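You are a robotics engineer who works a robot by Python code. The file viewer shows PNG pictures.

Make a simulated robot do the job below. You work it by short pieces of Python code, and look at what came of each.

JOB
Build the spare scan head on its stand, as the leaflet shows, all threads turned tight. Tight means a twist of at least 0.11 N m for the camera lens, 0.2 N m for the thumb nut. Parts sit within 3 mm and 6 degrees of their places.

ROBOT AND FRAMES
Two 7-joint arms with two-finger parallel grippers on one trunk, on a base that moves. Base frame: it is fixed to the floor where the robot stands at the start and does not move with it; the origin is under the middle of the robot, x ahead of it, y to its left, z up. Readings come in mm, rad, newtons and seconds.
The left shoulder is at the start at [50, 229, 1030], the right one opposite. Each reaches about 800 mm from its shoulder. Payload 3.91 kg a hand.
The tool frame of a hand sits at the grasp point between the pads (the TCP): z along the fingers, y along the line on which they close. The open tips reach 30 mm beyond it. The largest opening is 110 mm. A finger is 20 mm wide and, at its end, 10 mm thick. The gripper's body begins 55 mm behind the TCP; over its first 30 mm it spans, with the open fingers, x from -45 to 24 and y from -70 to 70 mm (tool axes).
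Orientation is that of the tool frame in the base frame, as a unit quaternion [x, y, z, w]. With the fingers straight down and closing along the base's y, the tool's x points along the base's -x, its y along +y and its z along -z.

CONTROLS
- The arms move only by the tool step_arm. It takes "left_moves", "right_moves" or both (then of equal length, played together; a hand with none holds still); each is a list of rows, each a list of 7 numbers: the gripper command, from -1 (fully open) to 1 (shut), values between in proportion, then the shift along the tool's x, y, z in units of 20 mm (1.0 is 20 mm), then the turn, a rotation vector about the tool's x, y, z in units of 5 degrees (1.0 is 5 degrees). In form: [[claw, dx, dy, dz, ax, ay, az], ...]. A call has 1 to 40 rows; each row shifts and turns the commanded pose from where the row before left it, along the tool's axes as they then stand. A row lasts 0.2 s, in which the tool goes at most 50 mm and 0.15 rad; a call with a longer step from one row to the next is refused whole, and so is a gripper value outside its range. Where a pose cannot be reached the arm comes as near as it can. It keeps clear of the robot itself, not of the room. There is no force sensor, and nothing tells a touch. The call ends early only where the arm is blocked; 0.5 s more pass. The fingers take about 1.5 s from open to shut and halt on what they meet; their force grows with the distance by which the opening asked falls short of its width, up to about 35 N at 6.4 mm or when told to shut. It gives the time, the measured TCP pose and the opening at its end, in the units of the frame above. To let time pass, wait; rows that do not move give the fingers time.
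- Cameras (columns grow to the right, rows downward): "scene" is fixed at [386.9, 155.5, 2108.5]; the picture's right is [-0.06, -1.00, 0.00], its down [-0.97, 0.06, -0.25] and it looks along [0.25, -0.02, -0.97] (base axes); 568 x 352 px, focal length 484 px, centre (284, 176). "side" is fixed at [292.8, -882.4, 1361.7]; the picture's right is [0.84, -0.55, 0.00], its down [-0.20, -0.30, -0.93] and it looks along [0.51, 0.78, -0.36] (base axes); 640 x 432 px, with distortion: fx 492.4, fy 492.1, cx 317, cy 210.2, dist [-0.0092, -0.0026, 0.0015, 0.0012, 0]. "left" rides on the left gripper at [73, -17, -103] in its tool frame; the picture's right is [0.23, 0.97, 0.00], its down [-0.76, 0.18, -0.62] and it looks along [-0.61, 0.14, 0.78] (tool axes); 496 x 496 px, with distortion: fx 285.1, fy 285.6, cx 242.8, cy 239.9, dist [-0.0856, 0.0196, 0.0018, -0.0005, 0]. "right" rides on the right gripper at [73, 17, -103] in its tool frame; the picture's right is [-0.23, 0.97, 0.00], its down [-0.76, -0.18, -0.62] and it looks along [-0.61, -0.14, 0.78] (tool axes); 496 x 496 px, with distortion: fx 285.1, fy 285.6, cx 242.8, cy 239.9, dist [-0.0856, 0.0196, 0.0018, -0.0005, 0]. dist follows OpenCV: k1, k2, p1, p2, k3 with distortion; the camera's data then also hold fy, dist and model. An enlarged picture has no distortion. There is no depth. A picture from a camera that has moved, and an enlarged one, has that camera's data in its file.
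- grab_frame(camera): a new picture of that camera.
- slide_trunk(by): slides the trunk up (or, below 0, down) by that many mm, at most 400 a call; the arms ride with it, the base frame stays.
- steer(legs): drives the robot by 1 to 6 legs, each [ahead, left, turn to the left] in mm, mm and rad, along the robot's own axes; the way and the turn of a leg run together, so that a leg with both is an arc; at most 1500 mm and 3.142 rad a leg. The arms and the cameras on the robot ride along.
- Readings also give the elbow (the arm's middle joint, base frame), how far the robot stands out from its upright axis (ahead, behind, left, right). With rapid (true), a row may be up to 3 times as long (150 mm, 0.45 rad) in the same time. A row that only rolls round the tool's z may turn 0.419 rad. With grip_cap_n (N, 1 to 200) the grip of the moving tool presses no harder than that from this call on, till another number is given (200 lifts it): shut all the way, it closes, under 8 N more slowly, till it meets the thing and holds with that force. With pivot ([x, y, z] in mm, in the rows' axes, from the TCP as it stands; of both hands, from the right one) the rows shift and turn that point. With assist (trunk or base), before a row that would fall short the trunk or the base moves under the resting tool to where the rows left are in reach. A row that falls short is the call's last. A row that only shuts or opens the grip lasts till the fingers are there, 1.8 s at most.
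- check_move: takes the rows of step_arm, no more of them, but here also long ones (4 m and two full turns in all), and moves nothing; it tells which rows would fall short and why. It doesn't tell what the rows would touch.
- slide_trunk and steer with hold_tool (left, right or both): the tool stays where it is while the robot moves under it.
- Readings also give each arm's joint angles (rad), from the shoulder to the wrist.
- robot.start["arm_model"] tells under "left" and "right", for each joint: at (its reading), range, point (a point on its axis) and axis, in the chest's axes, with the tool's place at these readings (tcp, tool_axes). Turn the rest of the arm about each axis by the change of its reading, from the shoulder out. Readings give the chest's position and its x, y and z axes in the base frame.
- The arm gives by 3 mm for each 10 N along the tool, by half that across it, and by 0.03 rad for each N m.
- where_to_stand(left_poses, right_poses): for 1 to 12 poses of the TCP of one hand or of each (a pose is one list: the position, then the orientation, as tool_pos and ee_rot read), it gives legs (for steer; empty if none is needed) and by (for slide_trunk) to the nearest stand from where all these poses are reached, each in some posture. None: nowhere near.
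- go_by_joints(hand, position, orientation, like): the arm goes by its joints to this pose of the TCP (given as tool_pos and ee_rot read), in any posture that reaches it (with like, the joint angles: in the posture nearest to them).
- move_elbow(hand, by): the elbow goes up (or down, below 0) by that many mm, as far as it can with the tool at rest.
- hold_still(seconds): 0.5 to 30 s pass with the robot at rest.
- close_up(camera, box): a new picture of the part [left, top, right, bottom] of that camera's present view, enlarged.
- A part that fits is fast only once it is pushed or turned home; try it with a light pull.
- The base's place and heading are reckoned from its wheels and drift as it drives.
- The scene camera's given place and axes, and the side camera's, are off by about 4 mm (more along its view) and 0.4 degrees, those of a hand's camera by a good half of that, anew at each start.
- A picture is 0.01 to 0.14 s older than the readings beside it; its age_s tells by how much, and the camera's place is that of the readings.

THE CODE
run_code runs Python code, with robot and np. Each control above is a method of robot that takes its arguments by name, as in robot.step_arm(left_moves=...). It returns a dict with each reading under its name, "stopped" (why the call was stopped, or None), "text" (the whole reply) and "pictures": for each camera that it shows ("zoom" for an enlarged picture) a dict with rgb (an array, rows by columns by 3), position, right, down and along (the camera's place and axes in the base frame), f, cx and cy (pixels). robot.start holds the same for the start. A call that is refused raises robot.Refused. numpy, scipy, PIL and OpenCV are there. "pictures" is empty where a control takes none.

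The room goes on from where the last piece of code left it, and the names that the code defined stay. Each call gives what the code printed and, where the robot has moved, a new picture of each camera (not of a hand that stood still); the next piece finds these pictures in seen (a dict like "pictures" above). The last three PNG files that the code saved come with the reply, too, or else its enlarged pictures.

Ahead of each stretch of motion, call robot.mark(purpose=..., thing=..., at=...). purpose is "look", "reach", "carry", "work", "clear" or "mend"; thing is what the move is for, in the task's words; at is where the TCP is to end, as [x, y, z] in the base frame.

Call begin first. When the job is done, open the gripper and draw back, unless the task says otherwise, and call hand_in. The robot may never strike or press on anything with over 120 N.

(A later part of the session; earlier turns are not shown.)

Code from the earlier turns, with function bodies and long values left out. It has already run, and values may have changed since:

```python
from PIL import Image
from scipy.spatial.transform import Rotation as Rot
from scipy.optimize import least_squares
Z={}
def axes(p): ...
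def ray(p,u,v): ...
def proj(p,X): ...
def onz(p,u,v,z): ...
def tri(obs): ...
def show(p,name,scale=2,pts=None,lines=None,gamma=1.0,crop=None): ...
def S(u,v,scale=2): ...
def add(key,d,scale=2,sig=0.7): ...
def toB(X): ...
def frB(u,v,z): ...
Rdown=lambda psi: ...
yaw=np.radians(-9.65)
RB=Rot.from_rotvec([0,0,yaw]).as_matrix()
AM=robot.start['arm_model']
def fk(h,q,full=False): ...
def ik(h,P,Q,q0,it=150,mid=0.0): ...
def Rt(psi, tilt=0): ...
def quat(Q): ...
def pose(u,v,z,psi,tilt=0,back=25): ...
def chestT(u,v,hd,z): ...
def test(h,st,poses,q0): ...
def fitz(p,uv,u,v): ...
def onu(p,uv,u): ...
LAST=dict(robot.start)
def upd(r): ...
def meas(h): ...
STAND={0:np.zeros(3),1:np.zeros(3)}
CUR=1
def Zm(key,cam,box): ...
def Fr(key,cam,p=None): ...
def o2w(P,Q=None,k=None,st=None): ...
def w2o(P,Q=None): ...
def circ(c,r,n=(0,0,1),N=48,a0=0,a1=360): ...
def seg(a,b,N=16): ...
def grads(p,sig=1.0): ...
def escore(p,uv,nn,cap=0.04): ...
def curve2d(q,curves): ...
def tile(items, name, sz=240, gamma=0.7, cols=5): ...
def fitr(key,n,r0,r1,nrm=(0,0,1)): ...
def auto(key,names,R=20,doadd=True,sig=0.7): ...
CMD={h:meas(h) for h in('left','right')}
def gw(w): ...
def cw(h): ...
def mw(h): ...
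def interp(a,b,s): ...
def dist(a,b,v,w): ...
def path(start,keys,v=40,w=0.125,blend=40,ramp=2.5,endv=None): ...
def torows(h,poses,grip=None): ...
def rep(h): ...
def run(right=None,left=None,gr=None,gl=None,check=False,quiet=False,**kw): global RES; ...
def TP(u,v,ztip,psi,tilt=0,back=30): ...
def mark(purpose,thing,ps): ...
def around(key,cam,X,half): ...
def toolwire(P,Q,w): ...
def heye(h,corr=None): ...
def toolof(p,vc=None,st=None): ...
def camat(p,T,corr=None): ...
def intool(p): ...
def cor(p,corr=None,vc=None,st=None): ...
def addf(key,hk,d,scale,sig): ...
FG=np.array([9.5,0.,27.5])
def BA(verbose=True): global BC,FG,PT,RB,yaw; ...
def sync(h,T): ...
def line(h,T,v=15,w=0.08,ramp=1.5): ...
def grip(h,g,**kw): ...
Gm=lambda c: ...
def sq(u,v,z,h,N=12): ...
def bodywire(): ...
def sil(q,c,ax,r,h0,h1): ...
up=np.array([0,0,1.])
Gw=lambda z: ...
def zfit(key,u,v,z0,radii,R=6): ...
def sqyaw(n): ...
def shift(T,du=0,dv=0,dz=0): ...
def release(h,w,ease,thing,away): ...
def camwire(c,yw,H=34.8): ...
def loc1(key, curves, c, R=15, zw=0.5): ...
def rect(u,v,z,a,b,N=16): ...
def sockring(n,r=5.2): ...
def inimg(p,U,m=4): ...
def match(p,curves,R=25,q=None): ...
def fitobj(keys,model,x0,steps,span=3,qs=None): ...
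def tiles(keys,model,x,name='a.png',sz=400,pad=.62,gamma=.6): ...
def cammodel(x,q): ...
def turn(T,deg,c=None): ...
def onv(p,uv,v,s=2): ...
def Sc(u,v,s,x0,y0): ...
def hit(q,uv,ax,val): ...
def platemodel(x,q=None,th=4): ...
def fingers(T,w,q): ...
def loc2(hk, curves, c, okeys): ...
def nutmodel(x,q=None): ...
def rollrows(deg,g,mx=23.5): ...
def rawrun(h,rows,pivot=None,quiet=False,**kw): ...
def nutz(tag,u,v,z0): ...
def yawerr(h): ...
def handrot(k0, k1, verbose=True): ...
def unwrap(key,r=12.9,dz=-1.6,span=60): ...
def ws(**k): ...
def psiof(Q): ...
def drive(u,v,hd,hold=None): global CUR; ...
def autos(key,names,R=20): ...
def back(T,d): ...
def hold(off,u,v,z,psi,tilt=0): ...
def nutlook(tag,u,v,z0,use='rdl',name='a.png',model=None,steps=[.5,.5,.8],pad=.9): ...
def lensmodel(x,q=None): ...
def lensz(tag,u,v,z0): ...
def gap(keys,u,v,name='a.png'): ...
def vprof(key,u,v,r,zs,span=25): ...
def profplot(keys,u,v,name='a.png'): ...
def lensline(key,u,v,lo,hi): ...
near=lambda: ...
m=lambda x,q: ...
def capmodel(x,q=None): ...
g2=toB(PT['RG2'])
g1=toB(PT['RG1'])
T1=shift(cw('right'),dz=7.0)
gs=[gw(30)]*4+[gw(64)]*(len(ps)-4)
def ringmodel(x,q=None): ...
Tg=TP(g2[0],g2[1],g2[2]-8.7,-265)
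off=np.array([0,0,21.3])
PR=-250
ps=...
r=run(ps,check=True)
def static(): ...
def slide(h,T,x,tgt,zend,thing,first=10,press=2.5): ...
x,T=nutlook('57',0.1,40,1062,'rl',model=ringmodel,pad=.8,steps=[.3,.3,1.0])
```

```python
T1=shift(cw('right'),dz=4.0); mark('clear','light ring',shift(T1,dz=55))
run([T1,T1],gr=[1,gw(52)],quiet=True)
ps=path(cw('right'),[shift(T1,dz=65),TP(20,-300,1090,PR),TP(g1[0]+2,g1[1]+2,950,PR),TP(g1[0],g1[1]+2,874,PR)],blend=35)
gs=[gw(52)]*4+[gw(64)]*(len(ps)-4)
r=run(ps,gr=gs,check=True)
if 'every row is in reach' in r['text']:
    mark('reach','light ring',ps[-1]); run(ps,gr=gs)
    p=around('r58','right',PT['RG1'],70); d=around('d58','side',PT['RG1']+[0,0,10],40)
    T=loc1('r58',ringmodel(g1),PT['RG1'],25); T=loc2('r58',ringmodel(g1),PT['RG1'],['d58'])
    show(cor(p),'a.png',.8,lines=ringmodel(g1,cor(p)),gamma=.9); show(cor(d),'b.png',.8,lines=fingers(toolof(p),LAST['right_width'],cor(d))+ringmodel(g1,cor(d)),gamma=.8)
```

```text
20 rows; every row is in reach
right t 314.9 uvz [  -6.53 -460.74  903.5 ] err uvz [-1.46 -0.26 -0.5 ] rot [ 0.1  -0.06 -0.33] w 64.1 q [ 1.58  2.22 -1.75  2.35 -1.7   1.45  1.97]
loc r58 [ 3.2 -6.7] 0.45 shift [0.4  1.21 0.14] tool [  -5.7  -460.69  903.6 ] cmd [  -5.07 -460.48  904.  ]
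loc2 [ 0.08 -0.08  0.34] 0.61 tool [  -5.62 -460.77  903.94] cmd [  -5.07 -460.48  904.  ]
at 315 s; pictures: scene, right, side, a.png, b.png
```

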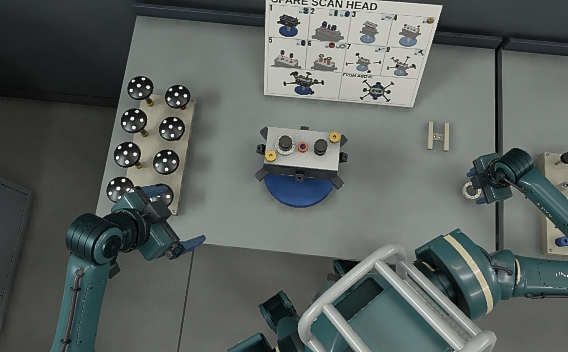

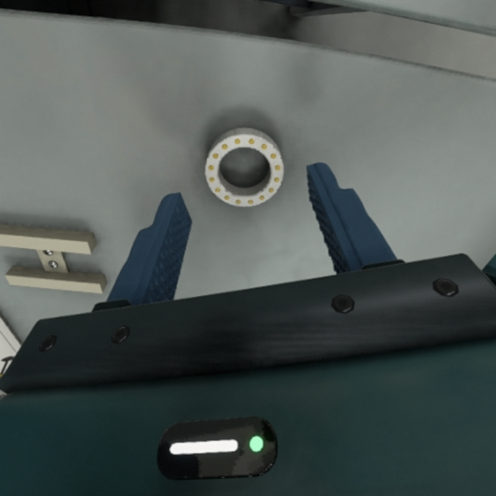

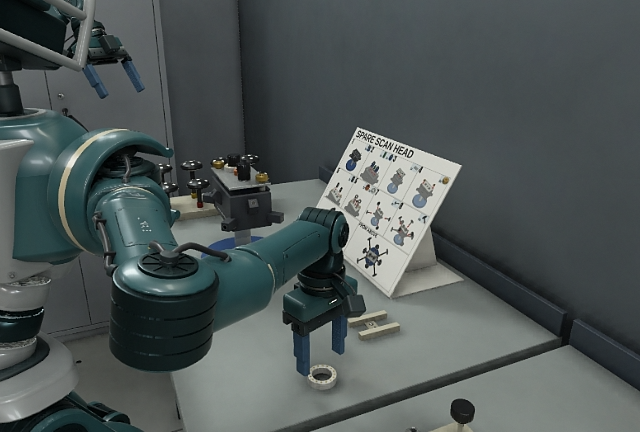

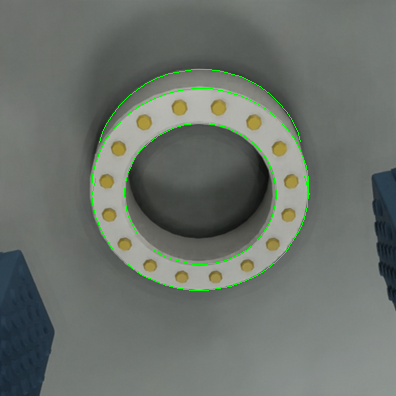

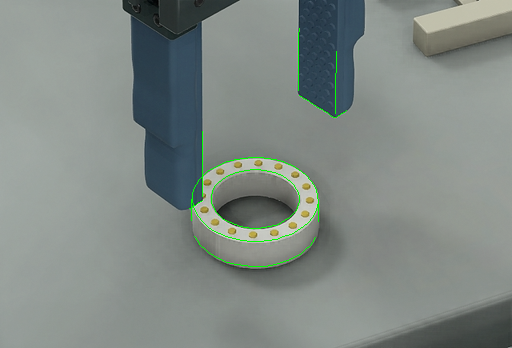

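```python
print('elbow',toB(o2w(np.array(LAST['right_elbow']))))
sync('right',(T[0],cw('right')[1])); Tg=TP(g1[0],g1[1],g1[2]-8.7,PR); mark('reach','light ring',Tg)
run(line('right',Tg,v=12),quiet=True); grip('right',1)
ps=path(cw('right'),[hold(off,g1[0]+3,g1[1]+3,930,PR),hold(off,30,-300,1115,PR),hold(off,-1,-65,1135,PR),hold(off,-1,-42,1128,PR),hold(off,-1,-42,1102.5,PR)],blend=45)
r=run(ps,check=True)
if 42<LAST['right_width']<48 and 'every row is in reach' in r['text']:
    mark('carry','light ring',ps[-1]); run(ps)
    c=toB(mw('right')[0]+mw('right')[1]@off); x,T=nutlook('59',*c,'rld',model=ringmodel,pad=.8)
    show(cor(Z['r59']),'b.png',1.0,lines=static(),gamma=.6)
```

```text
elbow [-240.57 -648.67 1132.  ]
right t 317.2 uvz [  -3.44 -462.86  876.4 ] err uvz [ 1.63 -0.38  1.84] rot [ 0.2  -0.12 -0.33] w 44.2 q [ 1.56  2.2  -1.85  2.32 -1.77  1.35  1.97]
18 rows; every row is in reach
right t 322.5 uvz [   0.59  -42.1  1123.1 ] err uvz [ 1.59 -0.1  -0.7 ] rot [ 0.2  -0.12 -0.33] w 44.2 q [-0.89  2.56  1.24  1.77 -1.01  1.54  2.92]
loc r59 [-3.7  0.6] 0.39 shift [-0.87 -0.24 -0.03] tool [   0.15  -42.28 1123.77] cmd [  -1.   -42.  1123.8]
loc l59 [-0.9  4.6] 0.38 shift [-0.55  0.57 -1.5 ] tool [-219.59  222.57 1239.36] cmd [-219.21  222.24 1240.69]
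part [  -0.08  -41.49 1101.43] 0.46 in tool [-0.8   0.02 22.34]
at 323 s; pictures: scene, right, side, a.png, b.png
```

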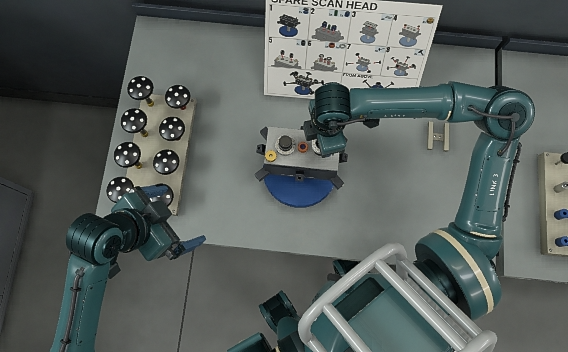

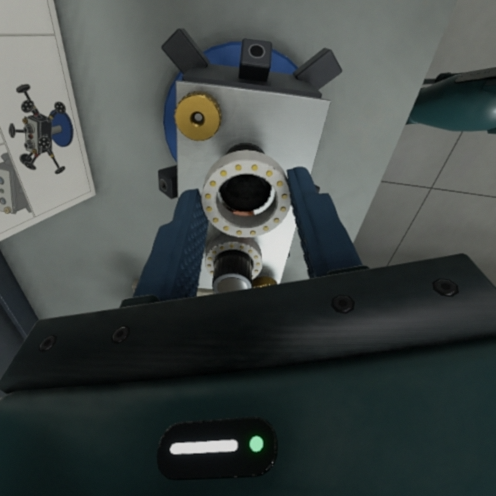

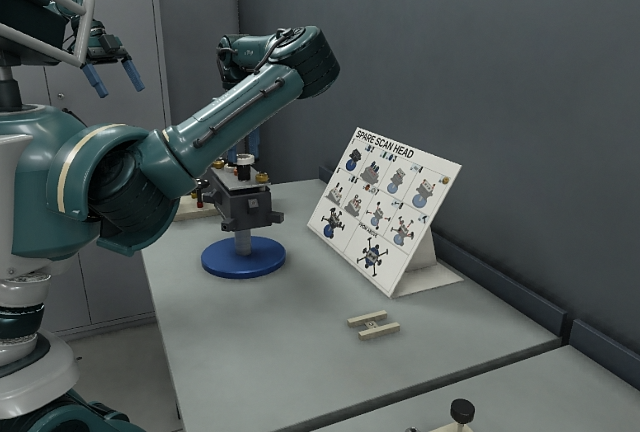

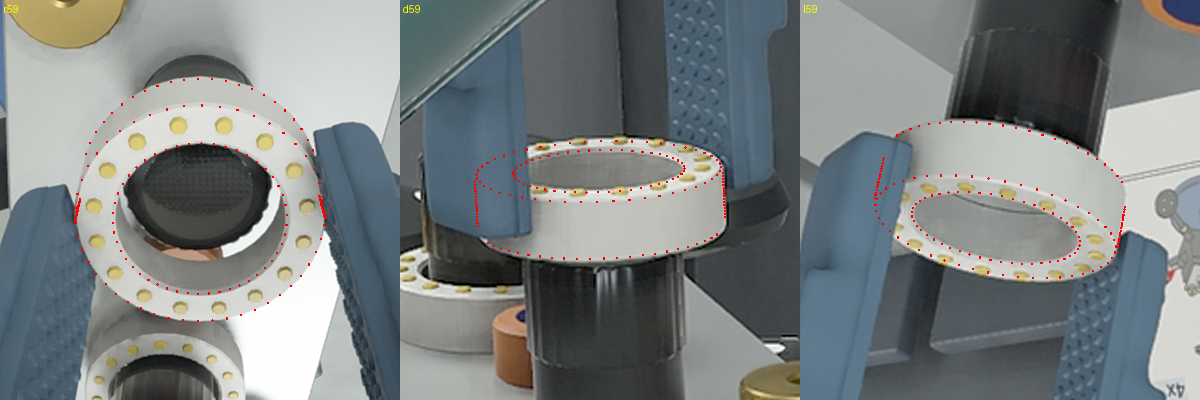

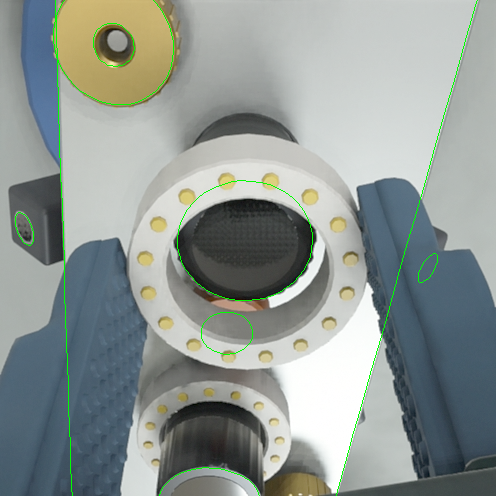

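```python
slide('right',T,x,(0.1,-39.95),1061.9,'light ring',press=2)
x,T=nutlook('60',0.1,-40,1062,'rld',model=ringmodel,pad=.8,steps=[.3,.3,1.0])
```

```text
right t 323.5 uvz [   1.76  -41.19 1115.  ] err uvz [ 1.43 -0.46  1.23] rot [ 0.1  -0.06 -0.33] w 44.2 q [-0.9   2.56  1.23  1.77 -1.02  1.52  2.92]
right t 325.0 uvz [  -0.03  -40.17 1084.2 ] err uvz [-0.37  0.56  1.96] rot [ 0.    0.   -0.33] w 44.0 q [-0.93  2.56  1.19  1.82 -1.06  1.45  2.94]
loc r60 [ 0.4 -1.5] 0.42 shift [0.04 0.31 0.08] tool [   0.75  -40.69 1085.13] cmd [   0.34  -40.74 1082.24]
loc l60 [-1.9  3.2] 0.4 shift [-0.09  0.74 -1.13] tool [-219.66  222.53 1239.82] cmd [-219.21  222.24 1240.69]
part [   0.73  -39.75 1062.12] 0.39 in tool [-0.89 -0.26 23.  ]
at 325 s; pictures: scene, right, side, a.png
```

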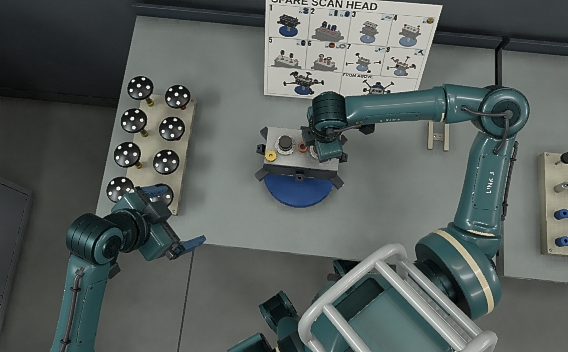

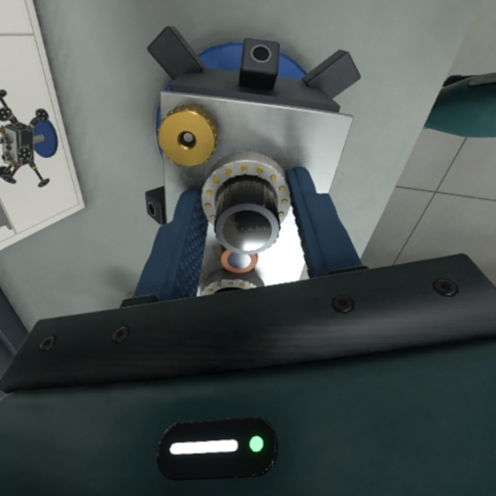

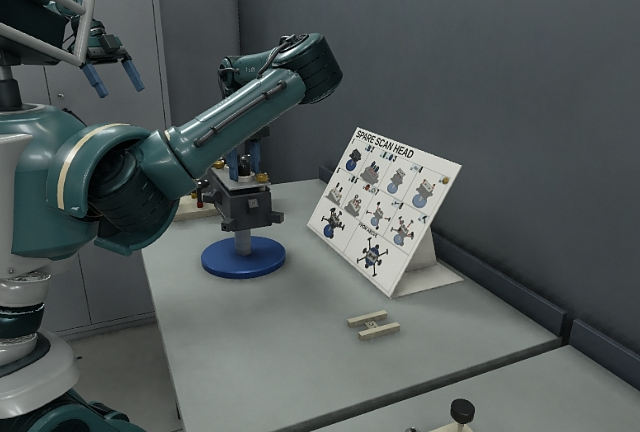

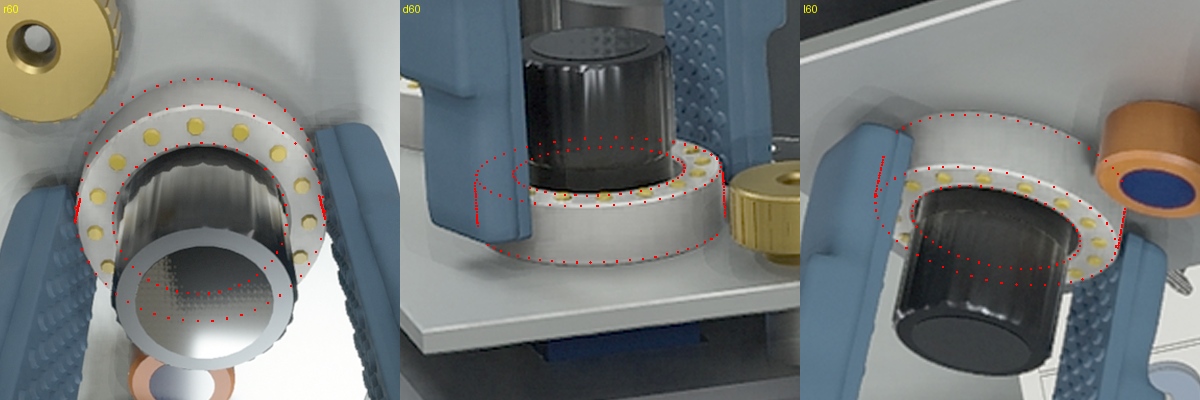

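```python
def dvec(az,el): az,el=np.radians([az,el]); return RB@np.array([np.cos(az)*np.cos(el),np.sin(az)*np.cos(el),np.sin(el)])
def sockmodel(x,q,Lg=14,h=9.7):
    M=frB(*x[:3]); d=dvec(x[3],x[4]); a=np.cross(up,d); a/=np.linalg.norm(a); b=np.cross(d,a); v=np.array(q['position'])-M
    cs=[(1,1),(-1,1),(-1,-1),(1,-1)]; P=[M+h*(i*a+j*b) for i,j in cs]; fn=[b,-a,-b,a]; vis=[(v-h*n)@n>0 for n in fn]; fv=v@d>0; L=[]
    if v@d>0.25*np.linalg.norm(v): L+=[circ(M,4.7,d,20),circ(M,5.4,d,20)]
    for i in range(4):
        if vis[i] or fv: L.append(seg(P[i]*.88+P[(i+1)%4]*.12,P[i]*.12+P[(i+1)%4]*.88,8))
        if vis[i]!=vis[i-1]: L.append(seg(P[i]-1.5*d,P[i]-Lg*d,14))
    return L
SK={}
for n,x0,ks in [('NR',[-62.3,-102.6,973.2,-135,0],['sb','db','r3']),('FR',[62.3,-102.6,973.2,-45,0],['sb','db','r3']),('NL',[-62.3,102.6,973.2,135,0],['sb','db','l1','r21']),('FL',[62.3,102.6,973.2,45,0],['sb','l4']),
                ('F',[-62.9,0,1017.3,180,45],['sb','db','r3','l4','l8']),('R',[0,-102.9,1017.2,-90,45],['sb','db','r3','l4']),('L',[0,102.9,1017.3,90,45],['sb','l4','l31']),('B',[62.8,0,1017.5,0,45],['sb','l4','r8'])]:
    x,s=fitobj(ks,sockmodel,x0,[.3,.3,.3,1.5,1.5],span=2); SK[n]=x; print(n,x,round(s,2))
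it=[]
for n,k in[('NR','db'),('FR','db'),('NL','l1'),('NR','r3'),('FL','l4'),('F','db'),('F','l8'),('B','r8')]:
    q=cor(Z[k]); U=curve2d(q,sockmodel(SK[n],q))[0]; it.append((Z[k],n+k,[U],(U.max(0)+U.min(0))/2,(U.max(0)-U.min(0)).max()*.8))
tile(it,'a.png',280,.55,cols=4)
for n in['Y1','Y2','Y3','Y4','R1','R2','R3','R4']: print(n,toB(PT[n]))
p=Z['d5']; u,v=toB(PT['R1'])[:2]
for nm,uv in{'collar bottom front':(262,671),'collar top centre':(259,611),'stem top':(246,484),'rim low':(114,455),'rim widest':(110,437),'rim top':(118,405)}.items(): print(nm,fitz(p,uv,u,v))
```

```text
NR [ -62.32 -102.23  973.62 -134.56    1.47] 0.49
FR [  62.49 -102.05  973.42  -44.17   -0.32] 0.59
NL [-61.93 102.61 973.18 133.98  -3.17] 0.56
FL [ 61.68 101.98 973.82  45.61  -3.43] 0.7
F [ -62.68    0.02 1017.56  179.85   45.08] 0.44
R [   0.23 -102.17 1017.02  -87.34   44.66] 0.5
L [  -0.03  102.11 1017.21   88.71   44.25] 0.56
B [  62.1    -0.02 1017.79   -2.19   43.16] 0.49
Y1 [-124.95  429.91  980.19]
Y2 [-34.96 429.92 980.17]
Y3 [ 55.01 429.88 980.18]
Y4 [144.99 429.73 980.17]
R1 [-124.96  339.93  948.18]
R2 [-34.91 340.   948.17]
R3 [ 54.88 339.99 948.42]
R4 [145.07 339.97 948.2 ]
collar bottom front [-125.59  339.99  861.64]
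collar top centre [-124.6   339.89  879.45]
stem top [-124.27  339.86  916.84]
rim low [-157.72  342.5   928.9 ]
rim widest [-158.19  342.53  934.14]
rim top [-155.13  342.36  942.97]
at 325 s; pictures: a.png
```

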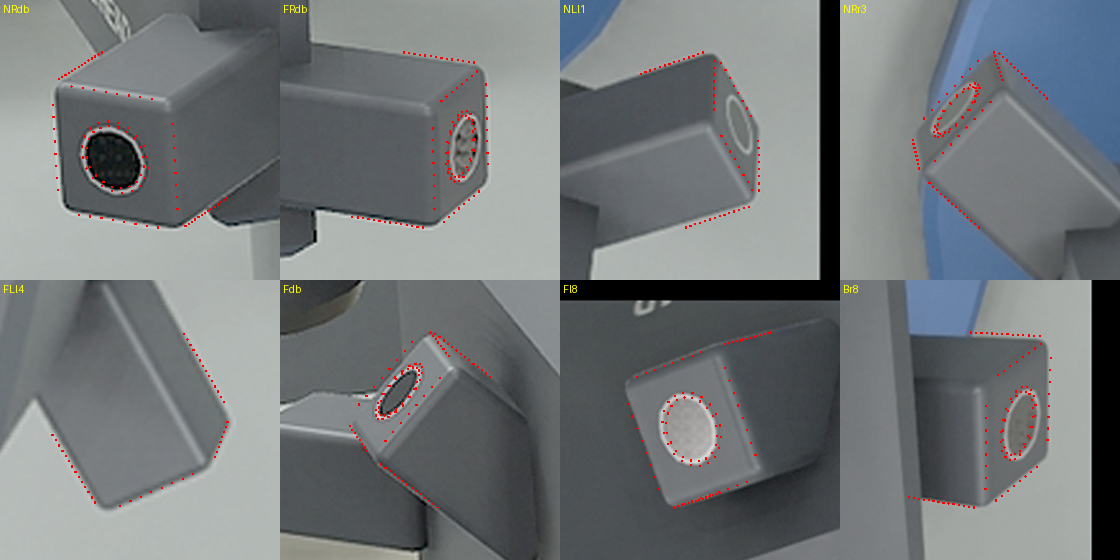

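```python
SOCK={'NL':(-62.3,102.3,973.3,135,0),'FL':(62.3,102.3,973.3,45,0),'FR':(62.3,-102.3,973.3,-45,0),'NR':(-62.3,-102.3,973.3,-135,0),
      'F':(-62.7,0,1017.4,180,45),'L':(0,102.7,1017.4,90,45),'B':(62.7,0,1017.4,0,45),'R':(0,-102.7,1017.4,-90,45)}
RACK={f'{c}{i+1}':(-125+90*i,430 if c=='Y' else 340) for c in'YR' for i in range(4)}
ZR=863.5; GH={'Y':50,'R':32}; GT={'Y':12,'R':28}; GP=20
def pickT(n,a,lift=0,bk=0):
    c=n[0]; Q=Rt(180+a,-(90-GT[c])); return (frB(*RACK[n],ZR+GH[c]+lift)-(GP+bk)*Q[:,2],Q)
def insT(s,c,out=0,roll=0):
    u,v,z,az,el=SOCK[s]; d=dvec(az,el); Q=Rot.from_rotvec(np.radians(roll)*d).as_matrix()@Rt(az+180,GT[c]-el)
    return (frB(u,v,z)+(GH[c]+out)*d-GP*Q[:,2],Q)
rg=np.array(AM['left']['range'])
def wristok(h,st,T):
    # best joint margin over the elbow circle, both wrist branches
    c,Rc=chestT(*st); P=Rc.T@(T[0]-c); Q=Rc.T@T[1]; W=P-190*Q[:,2]; S0=np.array([50,229. if h=='left' else -229,0]); D=np.linalg.norm(W-S0)
    if D>596 or D<235: return -1,D
    n=(W-S0)/D; a=(310.6**2-300.7**2+D*D)/(2*D); r=np.sqrt(310.6**2-a*a); e1=np.cross(n,[0,0,1]); e1/=np.linalg.norm(e1); e2=np.cross(e1,n)
    best=-9
    for t in np.radians(np.arange(-30,100,10)):
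        E=S0+a*n+r*(np.cos(t)*(-e1 if h=='left' else e1)+np.sin(t)*e2); f=(W-E)/300.7
        if E[2]+st[3]<960: continue
        best=max(best,2.0-np.arccos(f@Q[:,2]))
    return best,D
TS=[(n,pickT(n,-35)) for n in RACK]+[(n+'h',pickT(n,-35,0,60)) for n in('Y1','R1')]+[(s,insT(s,'Y' if SOCK[s][4]==0 else 'R',o)) for s in SOCK for o in(0,25)]
res=[]
for hd in(0,-10,-20,-30):
  for u in(-415,-440,-470):
    for v in range(-160,81,40):
      for z in(1100,1150,1220):
        m=[wristok('left',(u,v,hd,z),T) for n,T in TS]; res.append((min(min(a for a,b in m),(600-max(b for a,b in m))/100,(min(b for a,b in m)-220)/100),(u,v,hd,z),round(min(b for a,b in m)),round(max(b for a,b in m))))
res.sort(reverse=True)
for r_ in res[:10]: print(r_)
```

```text
(np.float64(0.16896778875073806), (-440, -120, -10, 1100), 237, 578)
(np.float64(0.13172426330284565), (-470, -120, -20, 1100), 239, 587)
(np.float64(0.05768723176758954), (-415, -160, -10, 1100), 235, 594)
(np.float64(0.04454793352902584), (-415, -120, 0, 1100), 245, 596)
(-1, (-415, 80, -10, 1220), 215, 677)
(-1, (-415, 80, -10, 1150), 213, 676)
(-1, (-415, 80, -10, 1100), 190, 680)
(-1, (-415, 80, -20, 1220), 175, 638)
(-1, (-415, 80, -20, 1150), 173, 637)
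(-1, (-415, 80, -20, 1100), 188, 642)
at 325 s; pictures: none, as the robot has not moved
```

```python
AP={'Y1':-35,'Y2':-35,'Y3':-28,'Y4':-24,'R1':-30,'R2':-30,'R3':-25,'R4':-20}
TS=[(n,pickT(n,AP[n])) for n in RACK]+[(n+'h',pickT(n,AP[n],0,60)) for n in('Y1','R1')]+[(s,insT(s,'Y' if SOCK[s][4]==0 else 'R',o)) for s in SOCK for o in(0,22)]
res=[]
for hd in(0,-10,-20):
  for u in(-415,-435,-455,-475):
    for v in range(-200,-79,20):
      for z in(1030,1080,1130):
        m=[wristok('left',(u,v,hd,z),T) for n,T in TS]; res.append((round(float(min(min(a for a,b in m),(600-max(b for a,b in m))/100,(min(b for a,b in m)-220)/100)),2),(u,v,hd,z),round(min(b for a,b in m)),round(max(b for a,b in m))))
res.sort(reverse=True)
for r_ in res[:8]: print(r_)
st=res[0][1]; print([(n,round(float(wristok('left',st,T)[0]),2),round(wristok('left',st,T)[1])) for n,T in TS])
```

```text
(0.39, (-455, -140, -20, 1030), 269, 552)
(0.38, (-415, -140, -10, 1030), 258, 558)
(0.38, (-415, -160, -10, 1030), 267, 549)
(0.38, (-435, -160, -10, 1080), 258, 562)
(0.37, (-455, -120, -20, 1030), 260, 562)
(0.37, (-475, -140, -20, 1080), 261, 563)
(0.35, (-435, -140, -20, 1030), 256, 535)
(0.34, (-435, -160, -10, 1030), 281, 566)
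[('Y1', 0.58, 496), ('Y2', 0.7, 511), ('Y3', 0.96, 516), ('Y4', 1.08, 543), ('R1', 1.04, 379), ('R2', 1.19, 400), ('R3', 1.39, 422), ('R4', 1.52, 459), ('Y1h', 0.39, 527), ('R1h', 0.85, 401), ('NL', 1.06, 273), ('NL', 1.04, 269), ('FL', 0.59, 494), ('FL', 0.54, 512), ('FR', 0.47, 532), ('FR', 0.41, 552), ('NR', 0.96, 338), ('NR', 0.94, 339), ('F', 0.47, 376), ('F', 0.42, 373), ('L', 0.75, 391), ('L', 0.71, 401), ('B', 1.03, 416), ('B', 0.97, 437), ('R', 0.87, 410), ('R', 0.82, 423)]
at 325 s; pictures: none, as the robot has not moved
```

```python
ST3=(-450,-145,-15,1080)
def ikel(h,st,T,t,q0):
    c,Rc=chestT(*st); P=Rc.T@(T[0]-c); Q=Rc.T@T[1]; W=P-190*Q[:,2]; S0=np.array([50,229. if h=='left' else -229,0]); D=np.linalg.norm(W-S0)
    n=(W-S0)/D; a=(310.6**2-300.7**2+D*D)/(2*D); r=np.sqrt(310.6**2-a*a); e1=np.cross(n,[0,0,1]); e1/=np.linalg.norm(e1); e2=np.cross(e1,n); t=np.radians(t)
    E=S0+a*n+r*(np.cos(t)*(-e1 if h=='left' else e1)+np.sin(t)*e2)
    def f(q):
        p,R,pts,_=fk(h,q,True); return np.r_[(p-P)/100,Rot.from_matrix(Q@R.T).as_rotvec()*3,(pts[3]-E)/100,1e-3*(q-q0)]
    q=least_squares(f,np.array(q0,float)).x
    if q[5]<0: q[4]-=np.pi; q[5]*=-1; q[6]-=np.pi
    q[[4,6]]=(q[[4,6]]+np.pi)%(2*np.pi)-np.pi; return q,toB(c+Rc@E)
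for n,T in TS[:8]+TS[10::2]:
    print(f'{n:3s}',*[f'{t}: '+str(ikel('left',ST3,T,t,[1.9,0.8,-1.9,1.5,-1.2,1.2,-1])[0]) for t in(0,35)])
print(LAST['left_joint angles'])
```

```text
Y1  0: [ 1.83  2.42 -1.9   1.34 -0.33  1.35 -1.72] 35: [ 1.34  2.28 -2.03  1.34  0.24  1.33 -2.11]
Y2  0: [ 1.9   2.2  -1.98  1.25 -0.3   1.23 -1.7 ] 35: [ 1.3   2.06 -1.97  1.25  0.33  1.23 -2.08]
Y3  0: [ 2.01  2.04 -2.11  1.2  -0.26  0.98 -1.66] 35: [ 1.2   1.89 -1.85  1.2   0.47  1.01 -2.08]
Y4  0: [ 2.42  1.83 -2.51  1.   -0.22  0.86 -1.65] 35: [ 0.81  1.67 -1.45  1.    0.55  0.91 -2.02]
R1  0: [ 1.76  2.51  1.29  4.63  2.49  1.07 -1.47] 35: [ 1.16  2.49 -1.88  1.92  0.05  0.8  -2.  ]
R2  0: [ 1.76  2.36 -1.87  1.82 -0.73  0.82 -1.26] 35: [ 1.07  2.25 -1.74  1.82  0.17  0.68 -1.96]
R3  0: [ 1.83  2.12 -1.94  1.71 -0.83  0.63 -1.07] 35: [ 0.89  2.04 -1.53  1.71  0.3   0.5  -1.92]
R4  0: [ 2.04  1.87 -2.15  1.52 -0.94  0.52 -0.88] 35: [ 0.46  1.85 -1.07  1.52  0.38  0.39 -1.84]
NL  0: [ 1.14  1.94 -0.81  2.4  -1.2   1.49 -3.12] 35: [ 3.67  0.74 -3.67  2.4  -0.89  0.98  2.86]
FL  0: [ 1.96  1.15 -1.8   1.4  -1.23  1.78  1.32] 35: [ 2.52  0.89 -2.76  1.4  -0.77  1.44  1.11]
FR  0: [ 1.74  0.37 -1.53  1.15 -1.41  1.93  0.28] 35: [ 2.07  0.28 -2.16  1.15 -0.92  1.62  0.14]
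NR  0: [ 1.74  0.49 -1.39  2.13 -1.39  1.9  -0.44] 35: [ 2.33  0.43 -1.97  2.13 -1.11  1.39 -0.61]
F   0: [ 2.08  1.04 -1.63  2.   -0.87  1.88 -1.79] 35: [ 2.8   0.77 -2.55  2.   -0.6   1.53 -2.18]
L   0: [ 2.26  1.17 -1.86  1.94 -1.37  2.06  2.54] 35: [ 2.93  0.82 -2.8   1.94 -1.07  1.58  2.36]
B   0: [ 2.03  0.98 -1.64  1.82 -1.51  1.68  1.1 ] 35: [ 2.67  0.74 -2.52  1.82 -1.12  1.21  0.97]
R   0: [ 1.94  0.82 -1.52  1.85 -1.16  1.52 -0.22] 35: [ 2.55  0.65 -2.32  1.85 -0.72  1.12 -0.52]
[2.34, 1.044, -1.698, 1.747, 2.36, -1.578, -0.529]
at 325 s; pictures: none, as the robot has not moved
```

```python
T1=shift(cw('right'),dz=2.8); mark('clear','light ring',TP(10,-430,1075,PR))
run([T1,T1],gr=[1,gw(52)],quiet=True)
ps=path(cw('right'),[shift(T1,dz=65),TP(10,-430,1085,PR)],blend=35)
r=run(ps,check=True)
if 'every row is in reach' in r['text']:
    run(ps)
    robot.mark(purpose='reach',thing='long target stalk',at=[round(float(a),1) for a in CMD['left'][0]])
    r=drive(-448,-140,-13,'left')
```

```text
14 rows; every row is in reach
right t 331.1 uvz [   8.25 -430.71 1114.4 ] err uvz [-1.75 -0.71 -0.6 ] rot [ 0.1  -0.06 -0.1 ] w 51.9 q [ 1.05  2.18 -0.68  2.2  -1.06  1.74  2.03]
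leg [-25.16  45.47] -0.8353787061557931
left t 335.6 uvz [-217.34  221.73 1240.6 ] err uvz [0. 0. 0.] rot [0. 0. 0.] w 109.7 q [ 2.55  1.57 -1.52  2.01  2.28 -1.93 -0.1 ]
right t 335.6 uvz [-187.07 -583.92 1114.2 ] err uvz [0. 0. 0.] rot [0. 0. 0.] w 51.9 q [ 1.05  2.18 -0.68  2.2  -1.06  1.74  2.03]
chest [-439.5  -160.19 1146.6 ] 6.3976608457250865
at 336 s; pictures: scene, right, side
```

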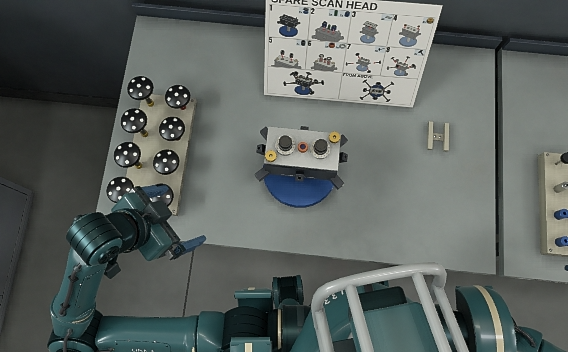

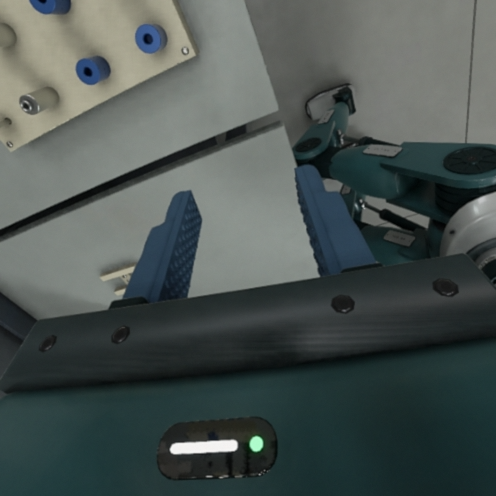

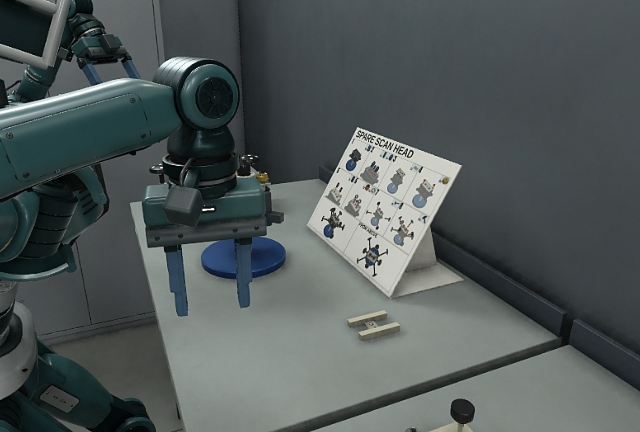

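```python
print(r['text'][:900])
def nowst():
    c=toB(o2w(np.array(LAST['chest position']))); ax=np.array(LAST['chest axes'])[0]; return (c[0],c[1],np.degrees(np.arctan2(ax[1],ax[0])+STAND[CUR][2]-yaw),c[2])
q0=np.array(LAST['left_joint angles'])
for a,lift,bk in((-35,90,70),):
    Th=pickT('Y1',a,lift,bk)
    for t in(10,35):
        q1,E=ikel('left',ST3,Th,t,[1.6,2.3,-1.9,1.4,0,1.3,-1.9]); print(t,q1,E)
    c,Rc=chestT(*ST3)
    for s in np.linspace(0,1,9):
        P,Q,pts,_=fk('left',q0+(q1-q0)*s,True); print(toB(c+Rc@P),'wrist',toB(c+Rc@pts[5]),'z',(Rc@Q[:,2])@RB)
```

```text
t: 335.6
left_tool_pos: [549.1, 349.4, 1240.6]
left_ee_rot: [0.444, 0.857, -0.12, 0.231]
left_width: 109.7
left_joint angles: [2.552, 1.567, -1.52, 2.012, 2.278, -1.934, -0.105]
left_elbow: [356.0, 544.9, 1164.1]
right_tool_pos: [446.8, -450.3, 1114.2]
right_ee_rot: [-0.587, 0.81, 0.0, 0.001]
right_width: 51.9
right_joint angles: [1.047, 2.18, -0.675, 2.199, -1.065, 1.742, 2.032]
right_elbow: [155.5, -475.9, 1244.5]
trunk travel left (down, up): [-367.0, 136.0]
robot x, y, heading: [267.7, 7.2, -0.052]
stands out: [329.0, 295.0, 598.0, 556.0]
chest position: [267.3, 9.1, 1146.6]
chest axes: [[0.9986, -0.0531, -0.0002], [0.0531, 0.9986, 0.0001], [0.0002, -0.0001, 1.0]]
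cut short: leg 1
10 [ 1.48  2.43 -1.68  1.21 -0.09  1.56 -1.7 ] [-500.79  329.85 1097.94]
35 [ 1.16  2.39 -1.82  1.21  0.27  1.58 -1.95] [-474.78  332.39 1160.78]
[-104.31  127.55 1173.8 ] wrist [-142.02  215.36 1338.02] z [ 0.2  -0.46 -0.86]
[   6.5   149.57 1168.25] wrist [ -87.89  262.07 1288.81] z [ 0.5  -0.59 -0.63]
[  97.15  233.01 1146.09] wrist [ -55.29  313.37 1226.13] z [ 0.8  -0.42 -0.42]
[ 134.98  347.58 1115.83] wrist [ -49.06  367.85 1158.5 ] z [ 0.97 -0.11 -0.22]
[ 117.31  450.12 1093.87] wrist [ -70.78  423.3  1095.73] z [ 0.99  0.14 -0.01]
[  65.38  509.78 1082.45] wrist [-118.45  476.72 1047.64] z [0.97 0.17 0.18]
[  -2.09  522.58 1067.92] wrist [-186.6   524.49 1022.63] z [ 0.97 -0.01  0.24]
[ -86.19  506.11 1042.11] wrist [-266.93  562.61 1026.53] z [ 0.95 -0.3   0.08]
[-197.1   480.53 1022.2 ] wrist [-349.35  587.12 1061.65] z [ 0.8  -0.56 -0.21]
at 336 s; pictures: none, as the robot has not moved
```

```python
ST3=(-448,-140,-13,1080)
Th=pickT('Y1',-35,185,60); q1,E=ikel('left',ST3,Th,20,[1.6,2.3,-1.9,1.4,0,1.3,-1.9]); print(q1,toB(Th[0]))
c3,R3=chestT(*ST3); cn,Rn=chestT(*nowst())
Tn=(cn+Rn@R3.T@(Th[0]-c3),Rn@R3.T@Th[1]); print(toB(Tn[0]))
for s in np.linspace(0,1,7):
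    P,Q,pts,_=fk('left',q0+(q1-q0)*s,True); print(toB(cn+Rn@P))
Po,Qo=w2o(*Tn)
mark('reach','long target stalk',Tn)
try:
    r=upd(robot.go_by_joints(hand='left',position=[float(a) for a in Po],orientation=[float(a) for a in quat(Qo)],like=[float(a) for a in q1])); CMD['left']=(Po,Qo); rep('left')
except robot.Refused as e: print('refused',e)
```

```text
[ 1.15  2.45 -1.49  1.27  0.16  1.55 -1.66] [-189.1   474.88 1115.13]
[-399.51  505.78 1181.73]
[-217.08  219.7  1240.4 ]
[-105.51  317.19 1245.09]
[ -84.76  478.81 1236.22]
[-154.11  600.1  1236.41]
[-239.6   624.98 1246.22]
[-306.91  577.9  1226.34]
[-399.5   505.81 1181.73]
left t 341.1 uvz [-398.76  505.   1182.1 ] err uvz [ 0.75 -0.77  0.37] rot [-0.18 -0.1  -0.07] w 109.7 q [ 1.21  2.44 -1.48  1.28  0.1   1.54 -1.61]
at 341 s; pictures: scene, left, side
```

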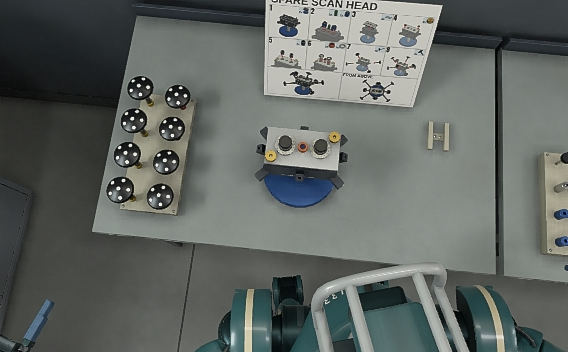

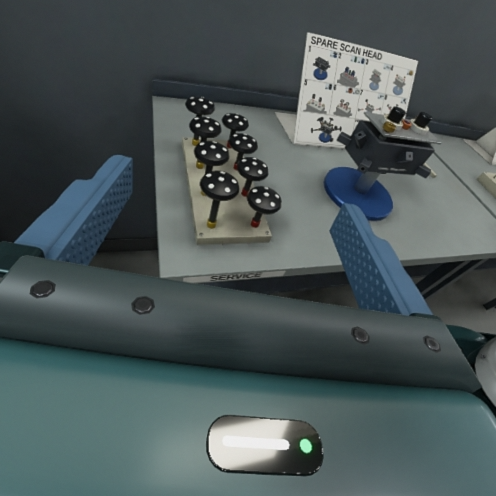

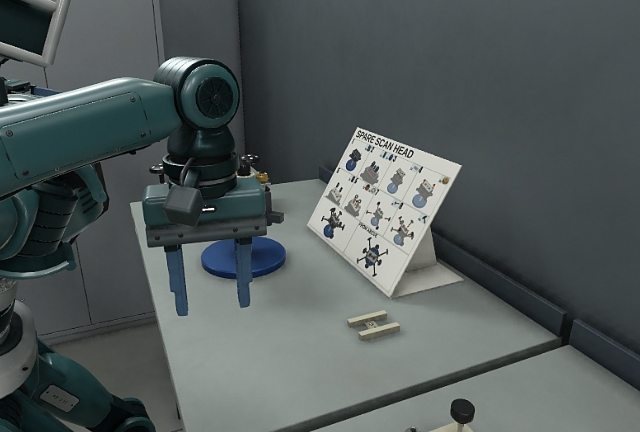

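```python
mark('reach','long target stalk',Th)
r=drive(*ST3[:3]); print(r['text'][-120:])
r=upd(robot.slide_trunk(by=-66))
for h in CMD: CMD[h]=meas(h); rep(h)
print(nowst())
around('l61','left',(PT['Y2']+PT['R2'])/2,85); around('l62','left',frB(-30,60,1010),42)
it=auto('l61',['Y1','Y2','Y3','Y4','R1','R2','R3','R4'],R=16)+autos('l62',['sL','sF'],R=16)
tile(it,'a.png',130,cols=5)
```

```text
leg [-8.37 18.41] -0.33855304894309063
left t 342.7 uvz [-189.77  474.17 1182.3 ] err uvz [0. 0. 0.] rot [0. 0. 0.] w 109.7 q [ 1.21  2.44 -1.48  1.28  0.1   1.54 -1.61]
right t 342.7 uvz [-347.22 -623.63 1115.5 ] err uvz [0. 0. 0.] rot [0. 0. 0.] w 51.9 q [ 1.05  2.18 -0.68  2.2  -1.07  1.73  2.03]
chest [-446.95 -140.95 1150.9 ] -12.879146579524585
sition: [263.1, 29.3, 1150.9]
chest axes: [[0.9251, -0.3798, -0.0002], [0.3798, 0.9251, 0.0001], [0.0001, -0.0002, 1.0]]
left t 343.9 uvz [-189.07  473.58 1115.6 ] err uvz [0. 0. 0.] rot [0. 0. 0.] w 109.7 q [ 1.21  2.44 -1.47  1.28  0.09  1.54 -1.61]
right t 343.9 uvz [-349.38 -624.09 1050.2 ] err uvz [0. 0. 0.] rot [0. 0. 0.] w 51.9 q [ 1.05  2.18 -0.68  2.2  -1.07  1.74  2.03]
(np.float64(-446.0967544880147), np.float64(-140.6070226970553), np.float64(-12.904699857938844), np.float64(1082.9999999999998))
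at 344 s; pictures: scene, right, left, side, a.png
```

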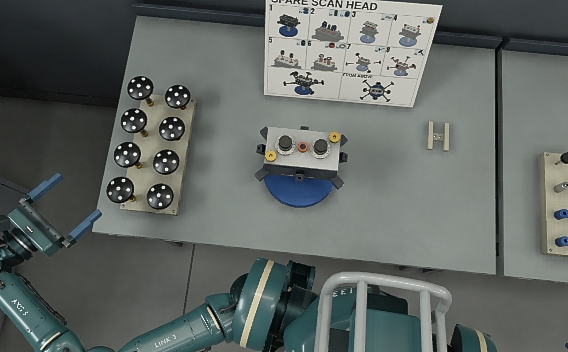

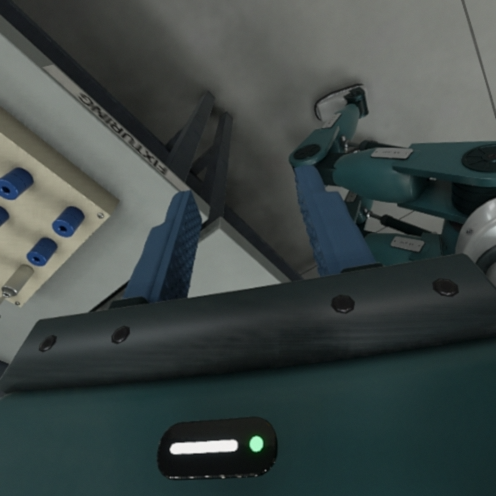

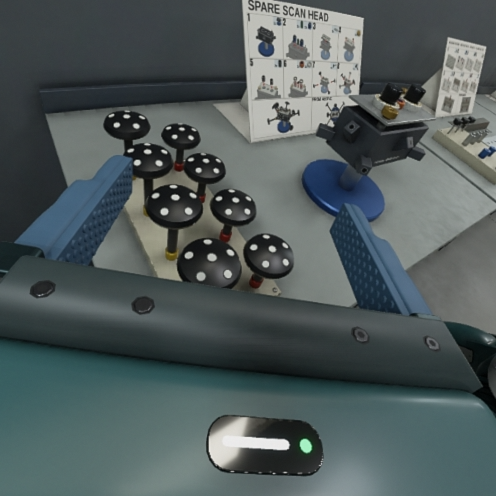

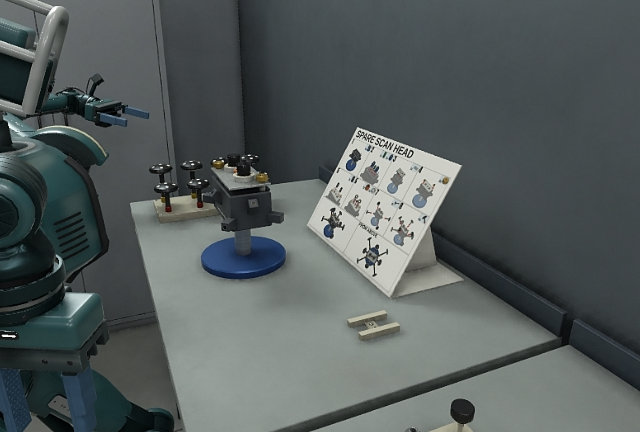

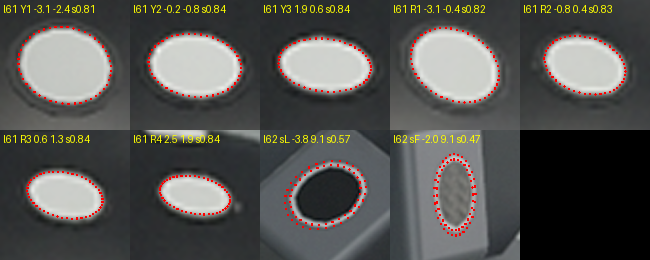

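```python
BA(); T=toolof(Z['l61']); print(toB(T[0]))
w=LAST['left_width']
cor4=lambda T,w:[T[0]+T[1]@np.array([sx*FG[0],sy*(w/2+FG[1]),FG[2]]) for sx in(1,-1) for sy in(1,-1)]
around('l63','left',cor4(T,w)[1],45); around('l64','left',cor4(T,w)[0],45); around('s63','scene',T[0]+20*T[1][:,2],36); around('d63','side',T[0]+20*T[1][:,2],36)
ims=[]
for k in('l63','l64'): show(cor(Z[k]),'t.png',1.2,pts=cor4(T,w),gamma=.7); ims.append(np.array(Image.open('t.png')))
Image.fromarray(np.hstack(ims)).save('a.png')
show(cor(Z['s63']),'b.png',1.5,pts=cor4(T,w),gamma=.7); show(cor(Z['d63']),'c.png',1.5,pts=cor4(T,w),gamma=.7,crop=(100,100,560,340))
```

```text
cost 40.9 193 FG [ 9.45  0.76 29.42]
scene [ 0.39  4.06 -3.08] [-0.03  0.01 -0.01] 
side [-1.51  0.15 -5.23] [ 0.23  0.13 -0.05] 
left [ 1.52 -0.58 -0.93] [-0.    0.11 -0.07] [  74.35  -15.76 -103.36]
right [-1.29 -0.65  0.82] [-0.02 -0.04 -0.05] [  73.29   15.74 -101.96]
stand 1 [-3.5  -3.09] -0.04467632146453884
stand 2 [-2.99 -2.32] -0.20484734866400614
stand 3 [0. 0.] -2.7380698516609563e-19
stand 4 [-2.2  -3.75] 0.24390245534758984
[-193.18  474.54 1116.31]
at 344 s; pictures: a.png, b.png, c.png
```

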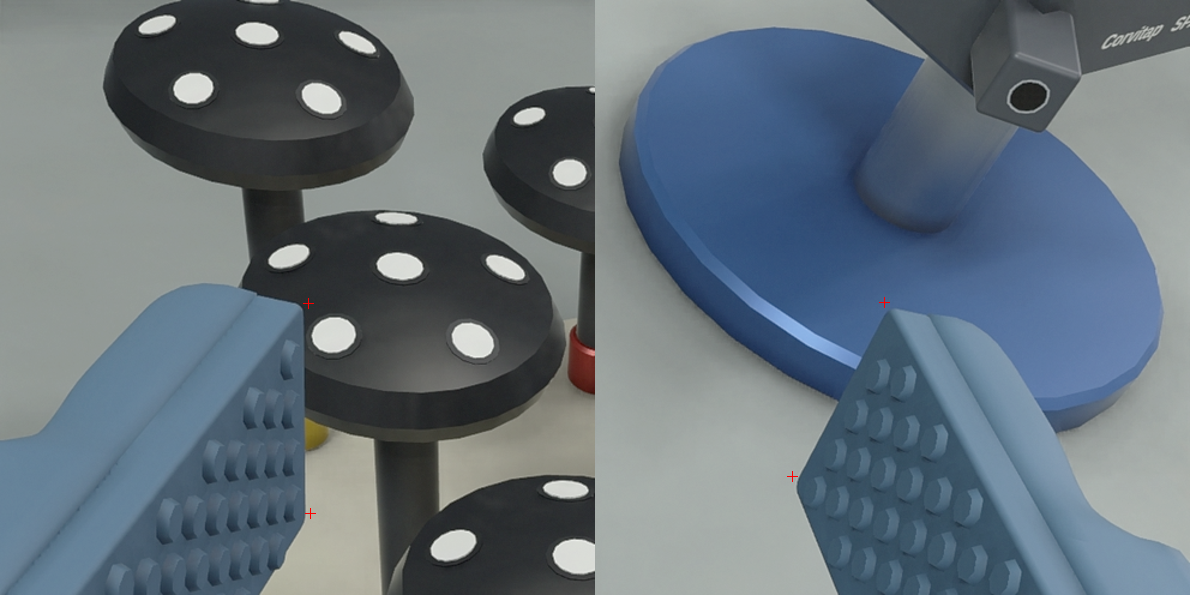

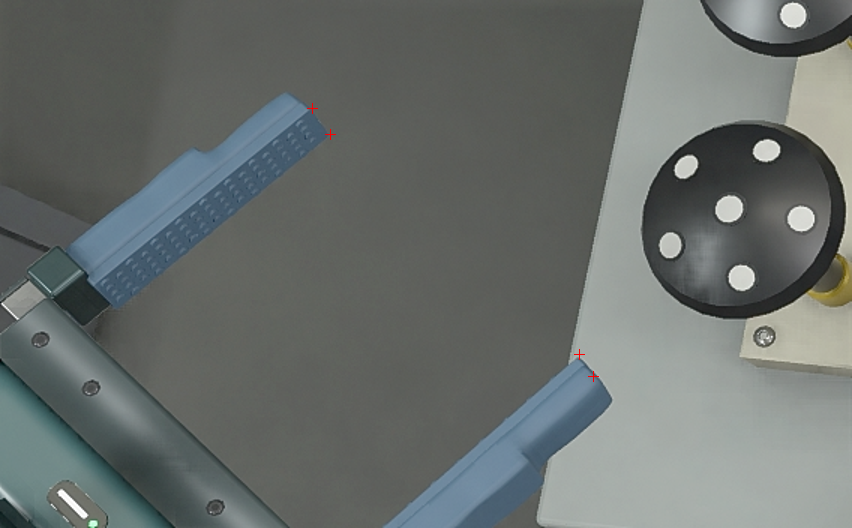

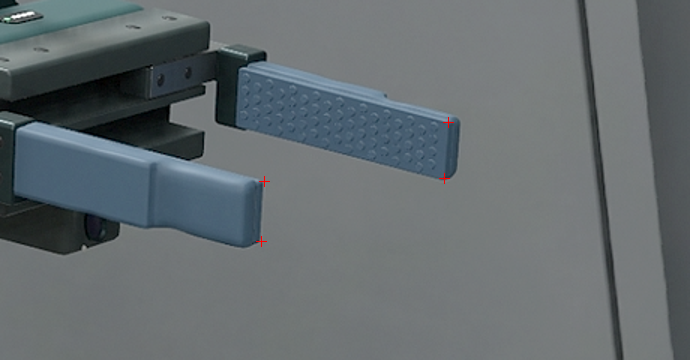

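```python
for n in['studL','studR','sF','sL','sR','yNR','Y1','Y4','R1','R4']: print(n,toB(PT[n]))
sync('left',T)
ps=path(cw('left'),[pickT('Y1',-35,30,64),pickT('Y1',-35,0,42)],blend=30,v=36)
r=run(left=ps,gl=gw(36),check=True)
def stalk(B,d,c,q=None,pin=False):
    # B: collar bottom, d: axis toward the head
    H={'Y':116.7,'R':84.7}[c]; L=[circ(B+H*d,4.6,d,20),circ(B+(H-14)*d,32,d,60),circ(B+13*d,8,d,24),circ(B,8,d,24)]
    if q is not None: L+=sil(q,B,d,6.1,16,H-35)+sil(q,B,d,8,1,12)
    return L
if 'every row is in reach' in r['text']:
    mark('reach','long target stalk',ps[-1]); run(left=ps,gl=gw(36))
    B=frB(*RACK['Y1'],ZR); p=around('l65','left',B+[0,0,70],110); d=around('d65','side',B+[0,0,60],36)
    show(cor(p),'a.png',2,lines=stalk(B,up,'Y',cor(p)),gamma=.55); show(cor(d),'b.png',1.5,lines=stalk(B,up,'Y',cor(d))+fingers(toolof(p),p['w'],cor(d)),gamma=.6)
```

```text
studL [ -29.98   69.92 1060.46]
studR [  30.1   -70.   1060.27]
sF [ -62.96   -0.16 1016.68]
sL [   0.05  103.   1016.61]
sR [   0.18 -102.95 1016.51]
yNR [ -62.62 -102.85  972.76]
Y1 [-125.23  429.93  979.24]
Y4 [144.78 429.9  979.2 ]
R1 [-125.18  339.91  947.28]
R4 [144.85 340.1  947.25]
8 rows; every row is in reach
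left t 345.8 uvz [-177.16  464.58  926.7 ] err uvz [-2.48 -0.21  0.31] rot [-0.02  0.12 -0.06] w 36.5 q [ 1.54  2.33 -1.97  1.28 -0.01  1.41 -1.95]
at 346 s; pictures: scene, left, side, a.png, b.png
```

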